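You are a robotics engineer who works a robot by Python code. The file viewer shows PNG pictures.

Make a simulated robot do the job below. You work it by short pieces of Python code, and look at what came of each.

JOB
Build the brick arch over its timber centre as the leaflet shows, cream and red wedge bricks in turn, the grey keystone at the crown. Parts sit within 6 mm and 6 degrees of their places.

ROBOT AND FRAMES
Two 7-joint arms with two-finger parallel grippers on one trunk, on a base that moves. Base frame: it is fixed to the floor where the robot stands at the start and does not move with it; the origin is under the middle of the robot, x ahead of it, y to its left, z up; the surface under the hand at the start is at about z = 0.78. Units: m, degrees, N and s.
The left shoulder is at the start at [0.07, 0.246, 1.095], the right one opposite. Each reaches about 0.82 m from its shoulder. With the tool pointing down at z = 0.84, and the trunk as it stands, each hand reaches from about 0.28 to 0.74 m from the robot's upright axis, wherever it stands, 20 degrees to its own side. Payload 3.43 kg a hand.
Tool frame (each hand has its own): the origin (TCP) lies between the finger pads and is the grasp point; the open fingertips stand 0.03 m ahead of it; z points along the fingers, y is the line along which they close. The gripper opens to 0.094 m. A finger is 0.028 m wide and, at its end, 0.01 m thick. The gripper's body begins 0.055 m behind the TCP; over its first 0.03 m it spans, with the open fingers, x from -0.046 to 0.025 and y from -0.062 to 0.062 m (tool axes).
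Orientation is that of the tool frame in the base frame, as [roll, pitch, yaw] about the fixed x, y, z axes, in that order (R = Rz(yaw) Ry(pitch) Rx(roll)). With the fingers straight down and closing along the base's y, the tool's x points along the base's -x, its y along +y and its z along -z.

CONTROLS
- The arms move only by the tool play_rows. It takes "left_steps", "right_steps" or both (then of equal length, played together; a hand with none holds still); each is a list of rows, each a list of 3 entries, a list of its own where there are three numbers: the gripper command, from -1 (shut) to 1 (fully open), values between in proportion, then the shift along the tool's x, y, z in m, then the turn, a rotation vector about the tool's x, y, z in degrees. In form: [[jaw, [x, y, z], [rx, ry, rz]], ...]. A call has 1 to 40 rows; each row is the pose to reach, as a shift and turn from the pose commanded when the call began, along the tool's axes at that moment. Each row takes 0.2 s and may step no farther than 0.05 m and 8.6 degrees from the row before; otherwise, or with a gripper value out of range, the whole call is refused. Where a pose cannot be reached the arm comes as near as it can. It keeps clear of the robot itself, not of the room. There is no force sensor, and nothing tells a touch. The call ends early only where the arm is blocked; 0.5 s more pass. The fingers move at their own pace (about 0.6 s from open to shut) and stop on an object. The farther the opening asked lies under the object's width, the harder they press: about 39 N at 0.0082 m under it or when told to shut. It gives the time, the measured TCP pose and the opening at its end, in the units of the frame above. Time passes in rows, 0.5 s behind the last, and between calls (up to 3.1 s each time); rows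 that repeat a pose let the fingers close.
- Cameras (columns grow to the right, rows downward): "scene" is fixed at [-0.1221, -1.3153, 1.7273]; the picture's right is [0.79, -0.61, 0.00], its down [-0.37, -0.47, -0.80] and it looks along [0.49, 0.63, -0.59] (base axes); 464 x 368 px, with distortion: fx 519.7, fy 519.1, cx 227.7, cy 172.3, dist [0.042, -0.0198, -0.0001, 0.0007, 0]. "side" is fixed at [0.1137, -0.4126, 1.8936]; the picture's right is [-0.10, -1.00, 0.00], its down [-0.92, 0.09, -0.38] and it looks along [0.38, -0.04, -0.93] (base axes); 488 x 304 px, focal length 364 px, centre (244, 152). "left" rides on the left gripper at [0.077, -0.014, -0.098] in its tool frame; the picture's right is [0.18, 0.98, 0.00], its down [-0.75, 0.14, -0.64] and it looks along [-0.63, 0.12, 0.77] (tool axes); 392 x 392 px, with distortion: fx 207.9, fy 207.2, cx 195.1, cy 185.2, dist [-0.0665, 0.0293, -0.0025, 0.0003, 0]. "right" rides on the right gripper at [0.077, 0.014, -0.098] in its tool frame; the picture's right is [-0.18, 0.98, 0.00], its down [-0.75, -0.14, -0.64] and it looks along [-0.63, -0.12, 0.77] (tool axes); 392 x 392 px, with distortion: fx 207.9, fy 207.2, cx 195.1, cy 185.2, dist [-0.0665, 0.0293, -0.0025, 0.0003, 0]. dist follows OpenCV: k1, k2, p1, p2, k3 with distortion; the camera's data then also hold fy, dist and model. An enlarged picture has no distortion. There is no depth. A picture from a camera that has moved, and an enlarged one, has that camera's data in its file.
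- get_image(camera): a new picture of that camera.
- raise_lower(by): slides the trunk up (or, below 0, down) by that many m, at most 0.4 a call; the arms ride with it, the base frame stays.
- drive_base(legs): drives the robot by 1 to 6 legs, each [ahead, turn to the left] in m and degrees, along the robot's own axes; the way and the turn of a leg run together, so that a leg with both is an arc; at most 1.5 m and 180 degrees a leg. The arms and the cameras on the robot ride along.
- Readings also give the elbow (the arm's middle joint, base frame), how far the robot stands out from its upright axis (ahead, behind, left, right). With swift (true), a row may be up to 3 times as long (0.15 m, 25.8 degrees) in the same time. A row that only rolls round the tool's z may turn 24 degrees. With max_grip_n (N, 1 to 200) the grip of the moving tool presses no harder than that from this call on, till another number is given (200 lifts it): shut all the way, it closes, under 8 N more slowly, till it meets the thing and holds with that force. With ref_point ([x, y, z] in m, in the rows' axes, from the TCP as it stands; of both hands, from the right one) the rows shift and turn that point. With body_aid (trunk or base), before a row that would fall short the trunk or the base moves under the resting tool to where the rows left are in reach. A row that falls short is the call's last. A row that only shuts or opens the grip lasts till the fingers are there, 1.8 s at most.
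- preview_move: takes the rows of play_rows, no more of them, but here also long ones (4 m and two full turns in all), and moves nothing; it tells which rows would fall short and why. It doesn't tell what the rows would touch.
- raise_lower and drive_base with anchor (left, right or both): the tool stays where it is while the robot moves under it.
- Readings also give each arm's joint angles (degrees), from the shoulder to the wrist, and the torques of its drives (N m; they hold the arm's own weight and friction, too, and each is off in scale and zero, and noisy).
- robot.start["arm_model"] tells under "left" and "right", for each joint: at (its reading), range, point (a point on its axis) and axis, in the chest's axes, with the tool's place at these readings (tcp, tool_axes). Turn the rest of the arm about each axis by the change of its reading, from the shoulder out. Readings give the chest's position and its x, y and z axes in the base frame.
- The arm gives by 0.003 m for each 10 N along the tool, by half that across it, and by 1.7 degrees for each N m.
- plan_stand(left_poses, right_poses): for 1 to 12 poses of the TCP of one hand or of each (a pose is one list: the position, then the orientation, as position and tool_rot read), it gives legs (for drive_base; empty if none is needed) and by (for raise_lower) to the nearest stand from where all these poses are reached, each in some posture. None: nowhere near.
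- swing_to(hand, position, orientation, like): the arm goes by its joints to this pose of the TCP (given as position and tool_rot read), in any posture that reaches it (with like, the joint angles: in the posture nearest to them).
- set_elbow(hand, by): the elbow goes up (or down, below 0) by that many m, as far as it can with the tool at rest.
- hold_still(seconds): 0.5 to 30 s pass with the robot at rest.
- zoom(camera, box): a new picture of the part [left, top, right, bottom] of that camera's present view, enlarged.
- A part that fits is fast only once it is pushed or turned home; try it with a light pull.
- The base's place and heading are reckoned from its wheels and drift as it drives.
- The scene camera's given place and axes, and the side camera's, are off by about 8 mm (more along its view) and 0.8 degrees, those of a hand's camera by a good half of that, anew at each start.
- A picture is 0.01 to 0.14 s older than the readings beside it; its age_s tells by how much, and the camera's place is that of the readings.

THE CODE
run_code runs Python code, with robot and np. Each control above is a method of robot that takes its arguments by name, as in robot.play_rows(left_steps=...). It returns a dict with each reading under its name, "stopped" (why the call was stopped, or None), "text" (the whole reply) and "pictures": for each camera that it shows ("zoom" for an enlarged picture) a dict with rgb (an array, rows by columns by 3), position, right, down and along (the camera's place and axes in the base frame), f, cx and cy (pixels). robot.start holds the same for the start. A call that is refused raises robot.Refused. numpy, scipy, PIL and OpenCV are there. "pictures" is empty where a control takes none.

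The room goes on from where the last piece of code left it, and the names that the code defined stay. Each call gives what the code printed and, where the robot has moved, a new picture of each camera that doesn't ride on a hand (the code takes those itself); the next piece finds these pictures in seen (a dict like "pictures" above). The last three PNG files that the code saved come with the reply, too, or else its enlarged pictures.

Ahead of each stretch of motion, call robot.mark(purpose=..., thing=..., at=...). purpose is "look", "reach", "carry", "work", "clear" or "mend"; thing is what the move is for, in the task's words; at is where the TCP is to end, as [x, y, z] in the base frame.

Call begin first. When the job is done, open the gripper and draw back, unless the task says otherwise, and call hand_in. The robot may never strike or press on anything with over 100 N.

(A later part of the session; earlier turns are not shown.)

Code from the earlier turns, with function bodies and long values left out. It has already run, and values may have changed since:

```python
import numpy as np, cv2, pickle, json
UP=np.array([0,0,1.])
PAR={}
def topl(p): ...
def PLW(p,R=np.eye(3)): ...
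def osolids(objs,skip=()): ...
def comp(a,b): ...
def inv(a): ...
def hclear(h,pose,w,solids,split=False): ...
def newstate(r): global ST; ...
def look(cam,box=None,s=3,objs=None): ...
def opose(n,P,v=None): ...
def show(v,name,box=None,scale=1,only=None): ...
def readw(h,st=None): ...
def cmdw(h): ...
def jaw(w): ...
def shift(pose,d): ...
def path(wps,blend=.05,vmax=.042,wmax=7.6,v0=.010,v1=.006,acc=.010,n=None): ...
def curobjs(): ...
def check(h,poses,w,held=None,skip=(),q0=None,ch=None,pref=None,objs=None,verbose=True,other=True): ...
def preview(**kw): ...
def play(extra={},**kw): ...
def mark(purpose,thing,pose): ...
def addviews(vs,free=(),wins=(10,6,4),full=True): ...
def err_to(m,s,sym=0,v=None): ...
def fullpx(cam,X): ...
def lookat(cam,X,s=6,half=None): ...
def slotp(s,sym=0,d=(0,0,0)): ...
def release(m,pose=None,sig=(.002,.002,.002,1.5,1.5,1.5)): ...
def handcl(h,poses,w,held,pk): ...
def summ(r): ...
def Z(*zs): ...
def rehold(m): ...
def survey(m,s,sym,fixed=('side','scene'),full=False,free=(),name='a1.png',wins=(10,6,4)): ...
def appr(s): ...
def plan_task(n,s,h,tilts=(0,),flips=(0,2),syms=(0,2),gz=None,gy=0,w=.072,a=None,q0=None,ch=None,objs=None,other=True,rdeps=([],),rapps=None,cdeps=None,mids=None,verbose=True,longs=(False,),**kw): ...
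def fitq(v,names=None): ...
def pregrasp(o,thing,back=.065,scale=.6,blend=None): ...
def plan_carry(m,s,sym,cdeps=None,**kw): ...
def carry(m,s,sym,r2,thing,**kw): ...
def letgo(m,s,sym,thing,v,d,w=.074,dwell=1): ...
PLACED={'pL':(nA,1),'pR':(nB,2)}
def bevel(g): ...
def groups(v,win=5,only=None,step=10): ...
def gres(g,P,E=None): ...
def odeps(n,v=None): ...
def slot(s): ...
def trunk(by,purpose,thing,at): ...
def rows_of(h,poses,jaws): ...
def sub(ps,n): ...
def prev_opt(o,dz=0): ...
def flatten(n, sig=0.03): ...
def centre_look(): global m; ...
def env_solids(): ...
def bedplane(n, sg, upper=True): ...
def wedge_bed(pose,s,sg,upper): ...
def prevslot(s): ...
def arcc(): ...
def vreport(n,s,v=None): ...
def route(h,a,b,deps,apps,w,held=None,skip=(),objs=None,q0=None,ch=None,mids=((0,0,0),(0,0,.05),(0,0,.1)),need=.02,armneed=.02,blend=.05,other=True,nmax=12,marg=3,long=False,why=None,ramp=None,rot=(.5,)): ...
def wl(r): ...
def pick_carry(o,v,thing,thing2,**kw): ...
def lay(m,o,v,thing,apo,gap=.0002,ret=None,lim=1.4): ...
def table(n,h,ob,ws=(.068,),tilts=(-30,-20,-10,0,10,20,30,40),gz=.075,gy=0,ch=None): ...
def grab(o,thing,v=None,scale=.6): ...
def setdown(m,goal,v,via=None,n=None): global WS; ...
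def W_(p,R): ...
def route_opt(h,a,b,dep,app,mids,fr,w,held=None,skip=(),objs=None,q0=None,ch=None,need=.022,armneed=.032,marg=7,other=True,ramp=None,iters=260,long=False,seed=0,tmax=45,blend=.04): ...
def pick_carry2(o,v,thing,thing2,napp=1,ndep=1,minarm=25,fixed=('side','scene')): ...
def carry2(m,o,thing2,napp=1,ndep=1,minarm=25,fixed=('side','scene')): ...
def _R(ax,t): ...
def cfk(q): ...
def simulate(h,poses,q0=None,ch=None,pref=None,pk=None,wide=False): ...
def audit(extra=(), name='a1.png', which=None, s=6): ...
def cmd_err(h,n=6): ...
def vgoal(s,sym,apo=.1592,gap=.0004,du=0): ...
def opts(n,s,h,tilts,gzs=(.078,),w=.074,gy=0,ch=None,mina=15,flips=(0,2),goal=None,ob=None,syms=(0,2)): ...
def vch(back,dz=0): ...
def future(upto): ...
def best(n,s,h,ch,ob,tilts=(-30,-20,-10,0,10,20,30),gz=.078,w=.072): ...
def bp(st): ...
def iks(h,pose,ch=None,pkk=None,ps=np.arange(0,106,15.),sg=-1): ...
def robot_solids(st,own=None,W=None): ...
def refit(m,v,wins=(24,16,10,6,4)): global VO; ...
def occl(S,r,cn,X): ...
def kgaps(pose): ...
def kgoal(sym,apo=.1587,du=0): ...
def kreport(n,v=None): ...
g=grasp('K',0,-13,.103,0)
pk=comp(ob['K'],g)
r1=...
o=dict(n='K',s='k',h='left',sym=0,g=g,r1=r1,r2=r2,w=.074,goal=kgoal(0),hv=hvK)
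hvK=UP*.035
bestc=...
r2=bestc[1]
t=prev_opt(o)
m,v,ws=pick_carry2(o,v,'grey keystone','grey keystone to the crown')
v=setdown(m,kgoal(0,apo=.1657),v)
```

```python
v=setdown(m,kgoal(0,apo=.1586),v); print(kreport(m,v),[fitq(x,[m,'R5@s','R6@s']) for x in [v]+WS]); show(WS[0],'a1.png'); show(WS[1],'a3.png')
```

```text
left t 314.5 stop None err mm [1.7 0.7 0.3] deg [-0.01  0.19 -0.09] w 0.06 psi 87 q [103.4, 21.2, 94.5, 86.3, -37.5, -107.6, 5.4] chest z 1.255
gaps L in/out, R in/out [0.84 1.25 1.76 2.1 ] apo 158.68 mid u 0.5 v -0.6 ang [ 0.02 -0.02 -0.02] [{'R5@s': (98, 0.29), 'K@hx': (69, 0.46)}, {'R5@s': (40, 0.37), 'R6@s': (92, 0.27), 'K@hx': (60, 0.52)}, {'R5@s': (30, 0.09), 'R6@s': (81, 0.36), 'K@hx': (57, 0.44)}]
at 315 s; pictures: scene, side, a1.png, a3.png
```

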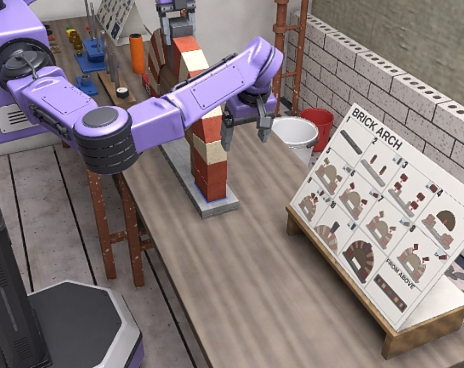

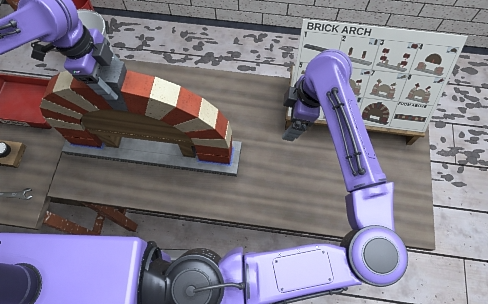

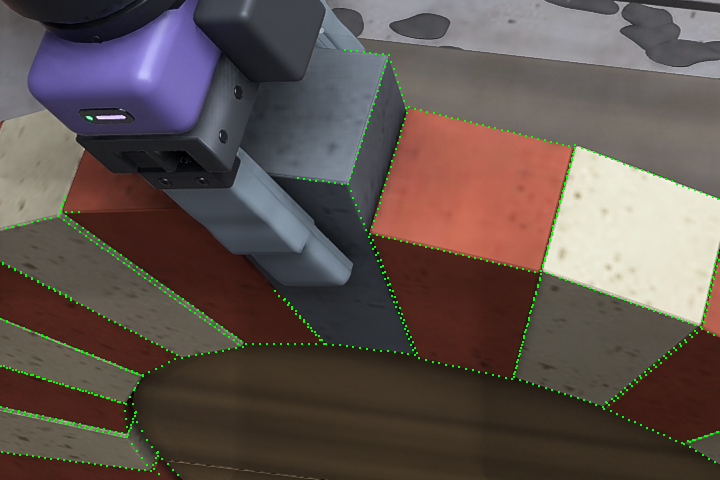

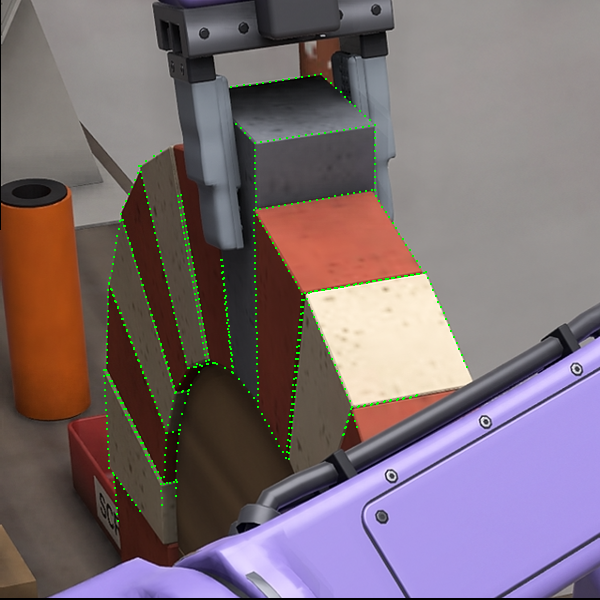

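```python
c=cmdw('left'); ax=-c[1][:,2]; e=(PLW([-.01,.17,.55])[0],c[1]); ps=path([c,shift(c,ax*.1),e],blend=.035,v0=.008,v1=.008)
pose=opose(m,PAR,v); L=check('left',ps,.08,verbose=False); print(L[:,1].round(),L[:,1:7].min(0).round(),L[:,8].min())
t_=preview(left=([c]+ps,jaw(.08))); print(t_)
if t_.startswith('every'):
    mark('clear','grey keystone',e); play(left=([c]+ps,jaw(.08)))
    n=release(m,pose); PLACED['k']=(n,0)
    X=PLW([0,0,.37])[0]; vl=look('left'); wa=[lookat('side',X,6,(85,50)),lookat('scene',X,6,(45,50))]
    addviews(wa+[vl],free=['o_'+n],full=False,wins=(8,5,4)); print(kreport(n),[fitq(x,[n]) for x in wa+[vl]]); show(wa[0],'a1.png'); show(wa[1],'a2.png'); show(vl,'a3.png',scale=.6)
```

```text
[ 13.  16.  16.  46.  63.  79.  97.  92. 100. 110. 115.] [ 13.  54. 999. 115.  87. 365.] 30.98684702579405
every row is in reach
left t 318.5 stop None err mm [ 1.5  0.8 -1.9] deg [-0.03  0.1  -0.06] w 0.0804 psi 90 q [117.9, 39.3, 93.8, 81.4, -11.8, -132.7, 3.0] chest z 1.2546
n 1716 med 0.432 inl 0.866
gaps L in/out, R in/out [0.54 0.8  2.03 2.51] apo 158.54 mid u 0.4 v -0.2 ang [-0.06 -0.17  0.29] [{'K@s': (117, 0.26)}, {'K@s': (79, 0.35)}, {'K@s': (45, 0.81)}]
at 318 s; pictures: scene, side, a1.png, a2.png, a3.png
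```

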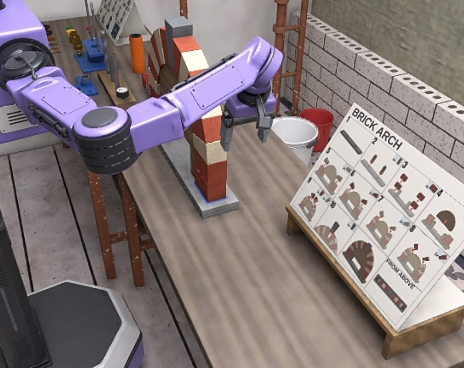

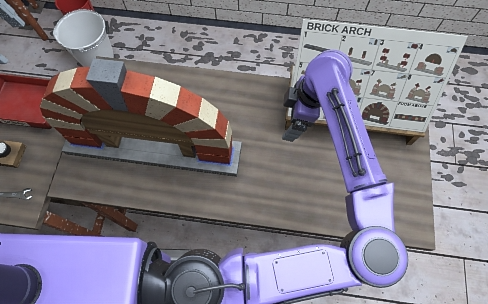

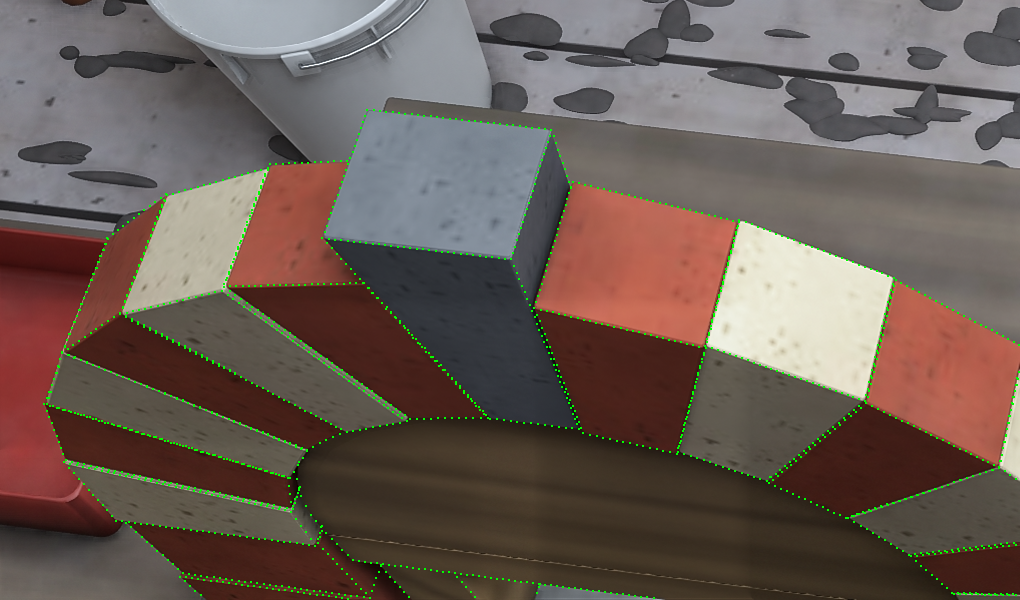

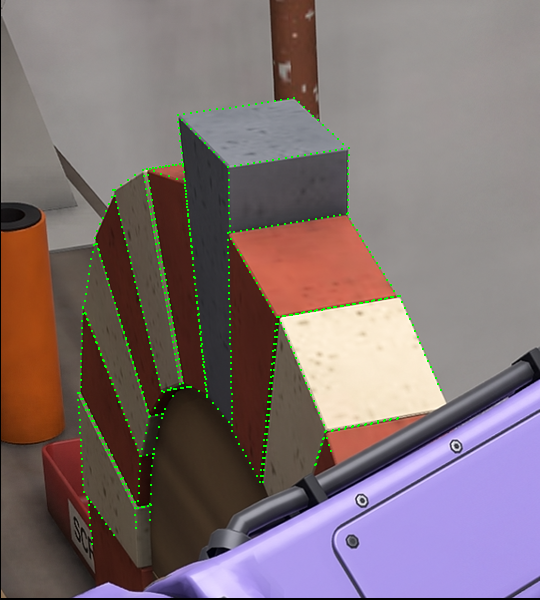

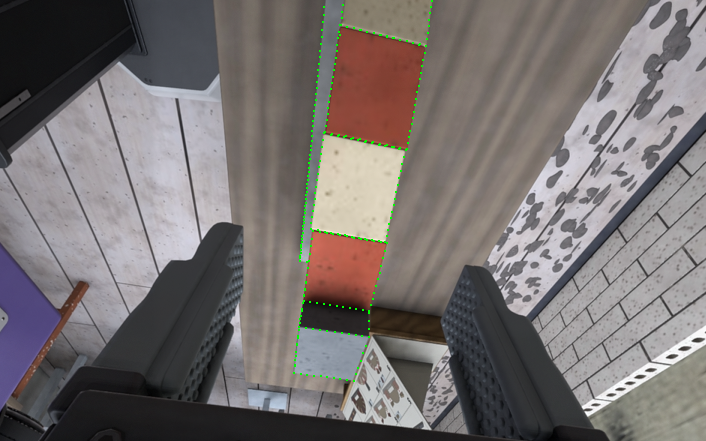

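```python
r=robot.hold_still(seconds=3); newstate(r); print(r['left_width'],r['right_width'])
vl=look('left'); vr_=look('right'); addviews([vl,vr_],full=False)
ws,out=audit(extra=[vl,vr_])
keep={k:PAR[k].copy() for k in PAR}; worst=[]
for s,(n,sym) in PLACED.items():
    PAR['o_'+n]=out[s]; e=err_to(n,s,sym); worst.append((s,round(float(np.linalg.norm(e[0])),1),round(float(np.linalg.norm(e[1])),2)))
print(worst)
sol=osolids(curobjs()); print({h:np.round(np.array(hclear(h,readw(h),.08,sol,1))*1e3) for h in('left','right')})
from PIL import Image
z=robot.zoom(camera='scene',box=[285,160,464,340])['pictures']['zoom']['rgb']; Image.fromarray(z).resize((900,900),Image.LANCZOS).save('a3.png')
z=robot.zoom(camera='side',box=[30,45,260,185])['pictures']['zoom']['rgb']; Image.fromarray(z).resize((z.shape[1]*2,z.shape[0]*2),Image.LANCZOS).save('a2.png')
```

```text
0.0804 0.0802
n 466 med 0.419 inl 0.893
pL A@s moved [-0.  0.  0.] [-0.01 -0.01 -0.01] n 20 (array([-0.59, -0.62,  0.1 ]), array([-0.01, -0.02, -0.41]))
pR B@s moved [ 0. -0. -0.] [ 0.   -0.01  0.01] n 33 (array([-0.36, -0.66,  0.01]), array([ 0.  , -0.01, -0.13]))
b1L P2@s moved [0. 0. 0.] [-0.01 -0.07 -0.02] n 51 (array([-0.67,  1.25, -0.14]), array([-0.01, -0.08, -0.18]))
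b2L P1@s moved [0.  0.2 0.1] [-0.06  0.02 -0.07] n 40 (array([ 0.79, -0.29,  0.42]), array([-0.07,  0.02, -0.31]))
b1R P4@s moved [ 0.  -0.  -0.1] [-0.06 -0.09  0.02] n 157 (array([-0.65,  0.38, -0.18]), array([-0.07, -0.09, -0.08]))
b2R P3@s moved [-0.  -0.1  0.1] [-0.02 -0.03 -0.01] n 159 (array([ 0.34, -1.35,  0.25]), array([-0.01, -0.03,  0.32]))
c CB@s moved [-0.2  0.1  0.2] [ 0.    0.07 -0.02] n 57 (array([ 0.26, -0.83,  0.03]), array([-0.  ,  0.05,  0.04]))
v1L C1@s moved [0.1 0.2 0.1] [0.03 0.11 0.05] n 86 v1L gap in/out 0.69 0.40 apo 160.21 | off nominal: u -0.8 rad -0.6 tan 0.2 ang 0.30
v1R C4@s moved [-0.1 -0.2  0.1] [-0.14  0.13  0.01] n 176 v1R gap in/out 0.55 0.67 apo 160.69 | off nominal: u -0.2 rad 1.5 tan -0.2 ang 0.23
v2L R2@s moved [-0.   0.2  0.1] [ 0.03  0.   -0.03] n 106 v2L gap in/out 0.03 0.04 apo 160.03 | off nominal: u 0.4 rad -0.7 tan -0.5 ang 0.26
v2R R3@s moved [ 0.1 -0.2 -0.1] [ 0.07 -0.02 -0.13] n 117 v2R gap in/out 0.92 -0.31 apo 160.02 | off nominal: u -0.3 rad 0.9 tan -1.0 ang 0.51
v3L C2@s moved [0.  0.3 0. ] [-0.01  0.09  0.03] n 141 v3L gap in/out 1.04 0.13 apo 158.88 | off nominal: u 0.3 rad -1.7 tan -0.5 ang 0.40
v3R C5@s moved [-0.1 -0.3  0.3] [-0.04  0.07 -0.07] n 86 v3R gap in/out 0.15 1.12 apo 158.62 | off nominal: u 0.5 rad -0.6 tan -1.3 ang 0.52
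v4L R1@s moved [ 0.   0.1 -0.1] [ 0.09 -0.01  0.  ] n 175 v4L gap in/out 0.43 0.59 apo 158.83 | off nominal: u 0.3 rad -1.5 tan -0.5 ang 0.48
v4R R4@s moved [-0.2 -0.2  0.6] [-0.11  0.03 -0.08] n 100 v4R gap in/out 1.71 0.63 apo 159.28 | off nominal: u -0.5 rad 0.0 tan -1.0 ang 0.22
v5L C3@s moved [ 0.1 -0.1 -0.2] [0.12 0.04 0.09] n 182 v5L gap in/out 1.03 0.81 apo 158.46 | off nominal: u -0.9 rad -1.7 tan -0.1 ang 0.19
v5R C6@s moved [ 0.  -0.1 -0.1] [-0.04  0.04  0.01] n 146 v5R gap in/out 0.53 0.20 apo 158.24 | off nominal: u 0.4 rad -1.2 tan -1.3 ang 0.26
v6L R5@s moved [ 0.2  0.1 -0.2] [-0.01 -0.22  0.08] n 179 v6L gap in/out 1.01 0.20 apo 158.62 | off nominal: u 0.4 rad -1.3 tan 0.0 ang 0.36
v6R R6@s moved [ 0.1  0.2 -0.2] [0.01 0.01 0.03] n 183 v6R gap in/out 0.66 0.01 apo 158.29 | off nominal: u -0.8 rad -1.3 tan -1.6 ang 0.49
k K@s moved [ 0. -0.  0.] [-0.   -0.03 -0.01] n 240 (array([ 0.64, -0.17, -1.4 ]), array([-0.06, -0.2 ,  0.28]))
[('pL', 0.9, 0.41), ('pR', 0.8, 0.13), ('b1L', 1.4, 0.2), ('b2L', 0.9, 0.32), ('b1R', 0.8, 0.14), ('b2R', 1.4, 0.32), ('c', 0.9, 0.06), ('v1L', 1.1, 0.3), ('v1R', 1.6, 0.24), ('v2L', 1.0, 0.26), ('v2R', 1.1, 0.5), ('v3L', 1.7, 0.4), ('v3R', 1.8, 0.52), ('v4L', 1.7, 0.48), ('v4R', 0.9, 0.22), ('v5L', 1.9, 0.19), ('v5R', 1.8, 0.26), ('v6L', 1.5, 0.37), ('v6R', 1.9, 0.49), ('k', 1.5, 0.35)]
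{'left': array([107., 150.]), 'right': array([140., 159.])}
at 321 s; pictures: scene, side, a1.png, a3.png, a2.png
```

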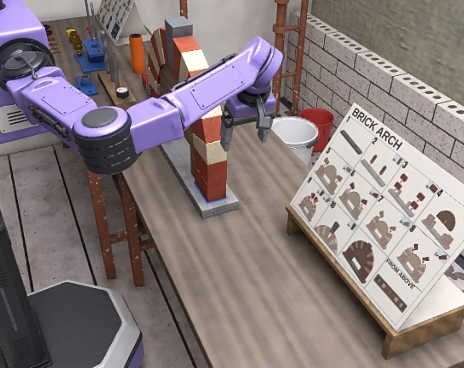

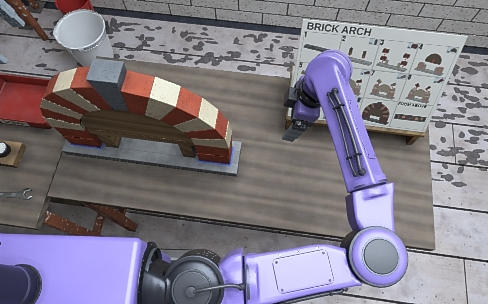

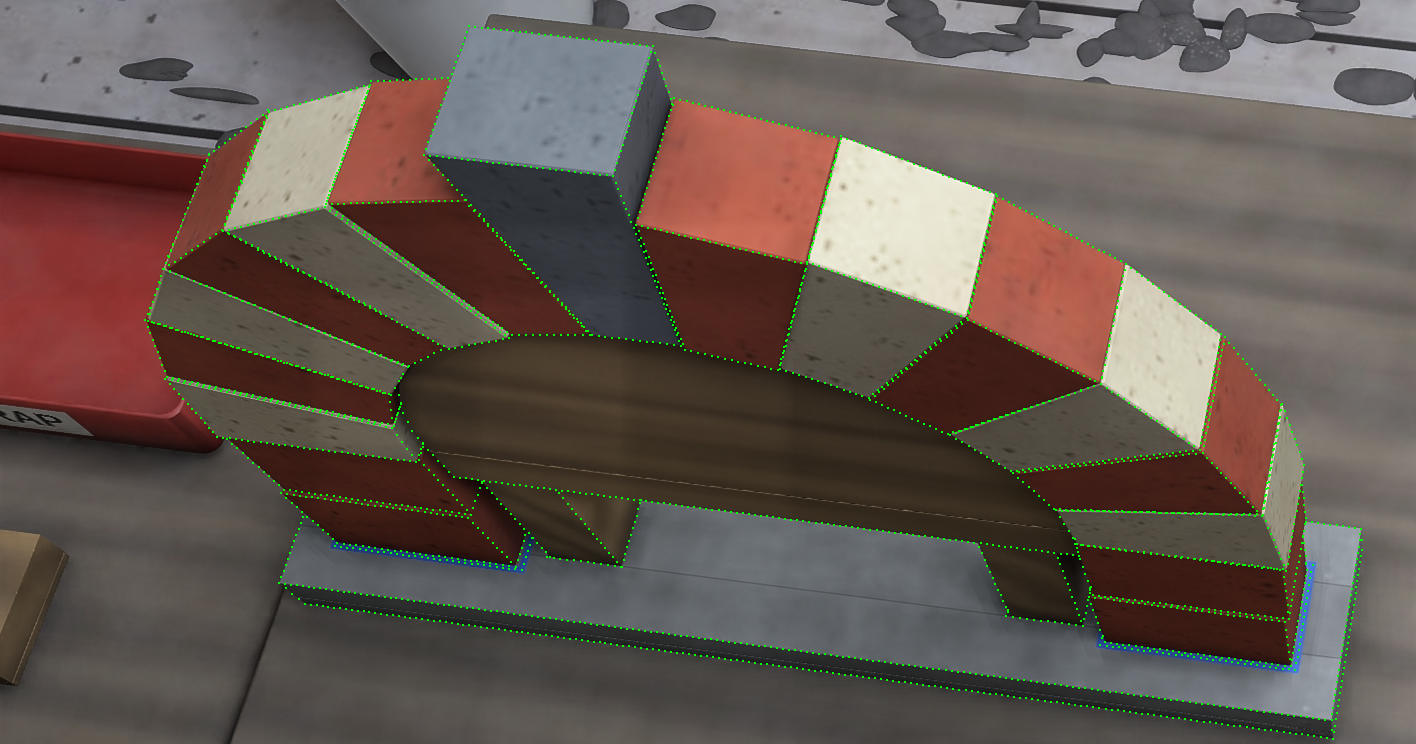

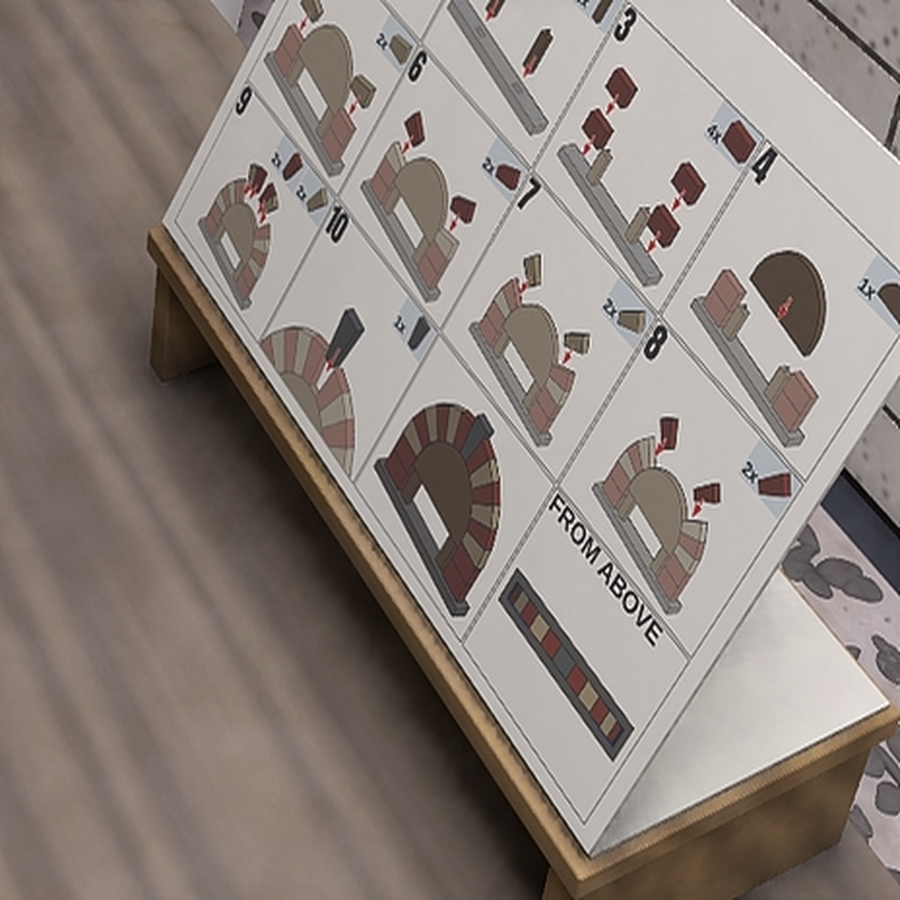

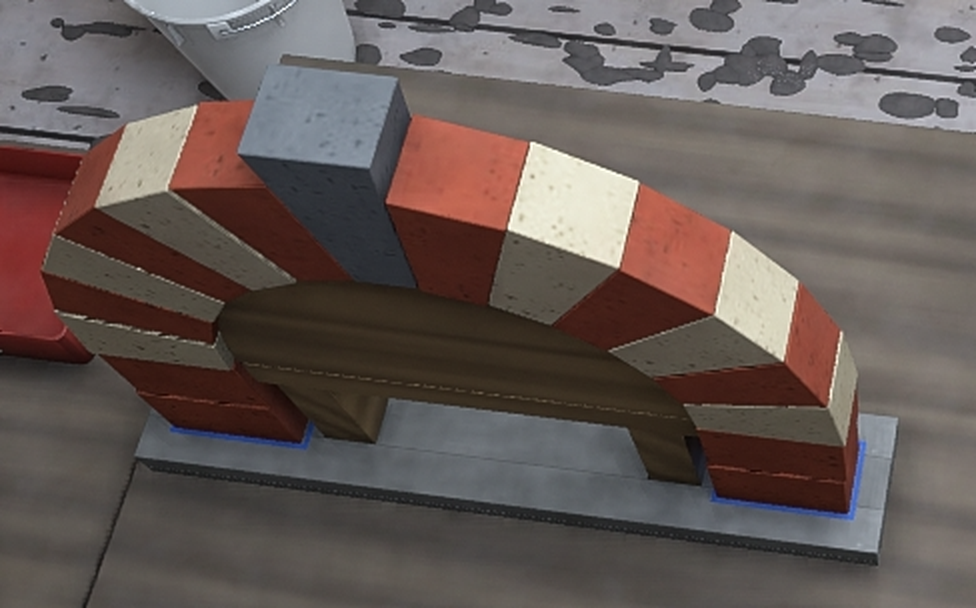

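Request:
hand_in()

```text
Handed in.
```

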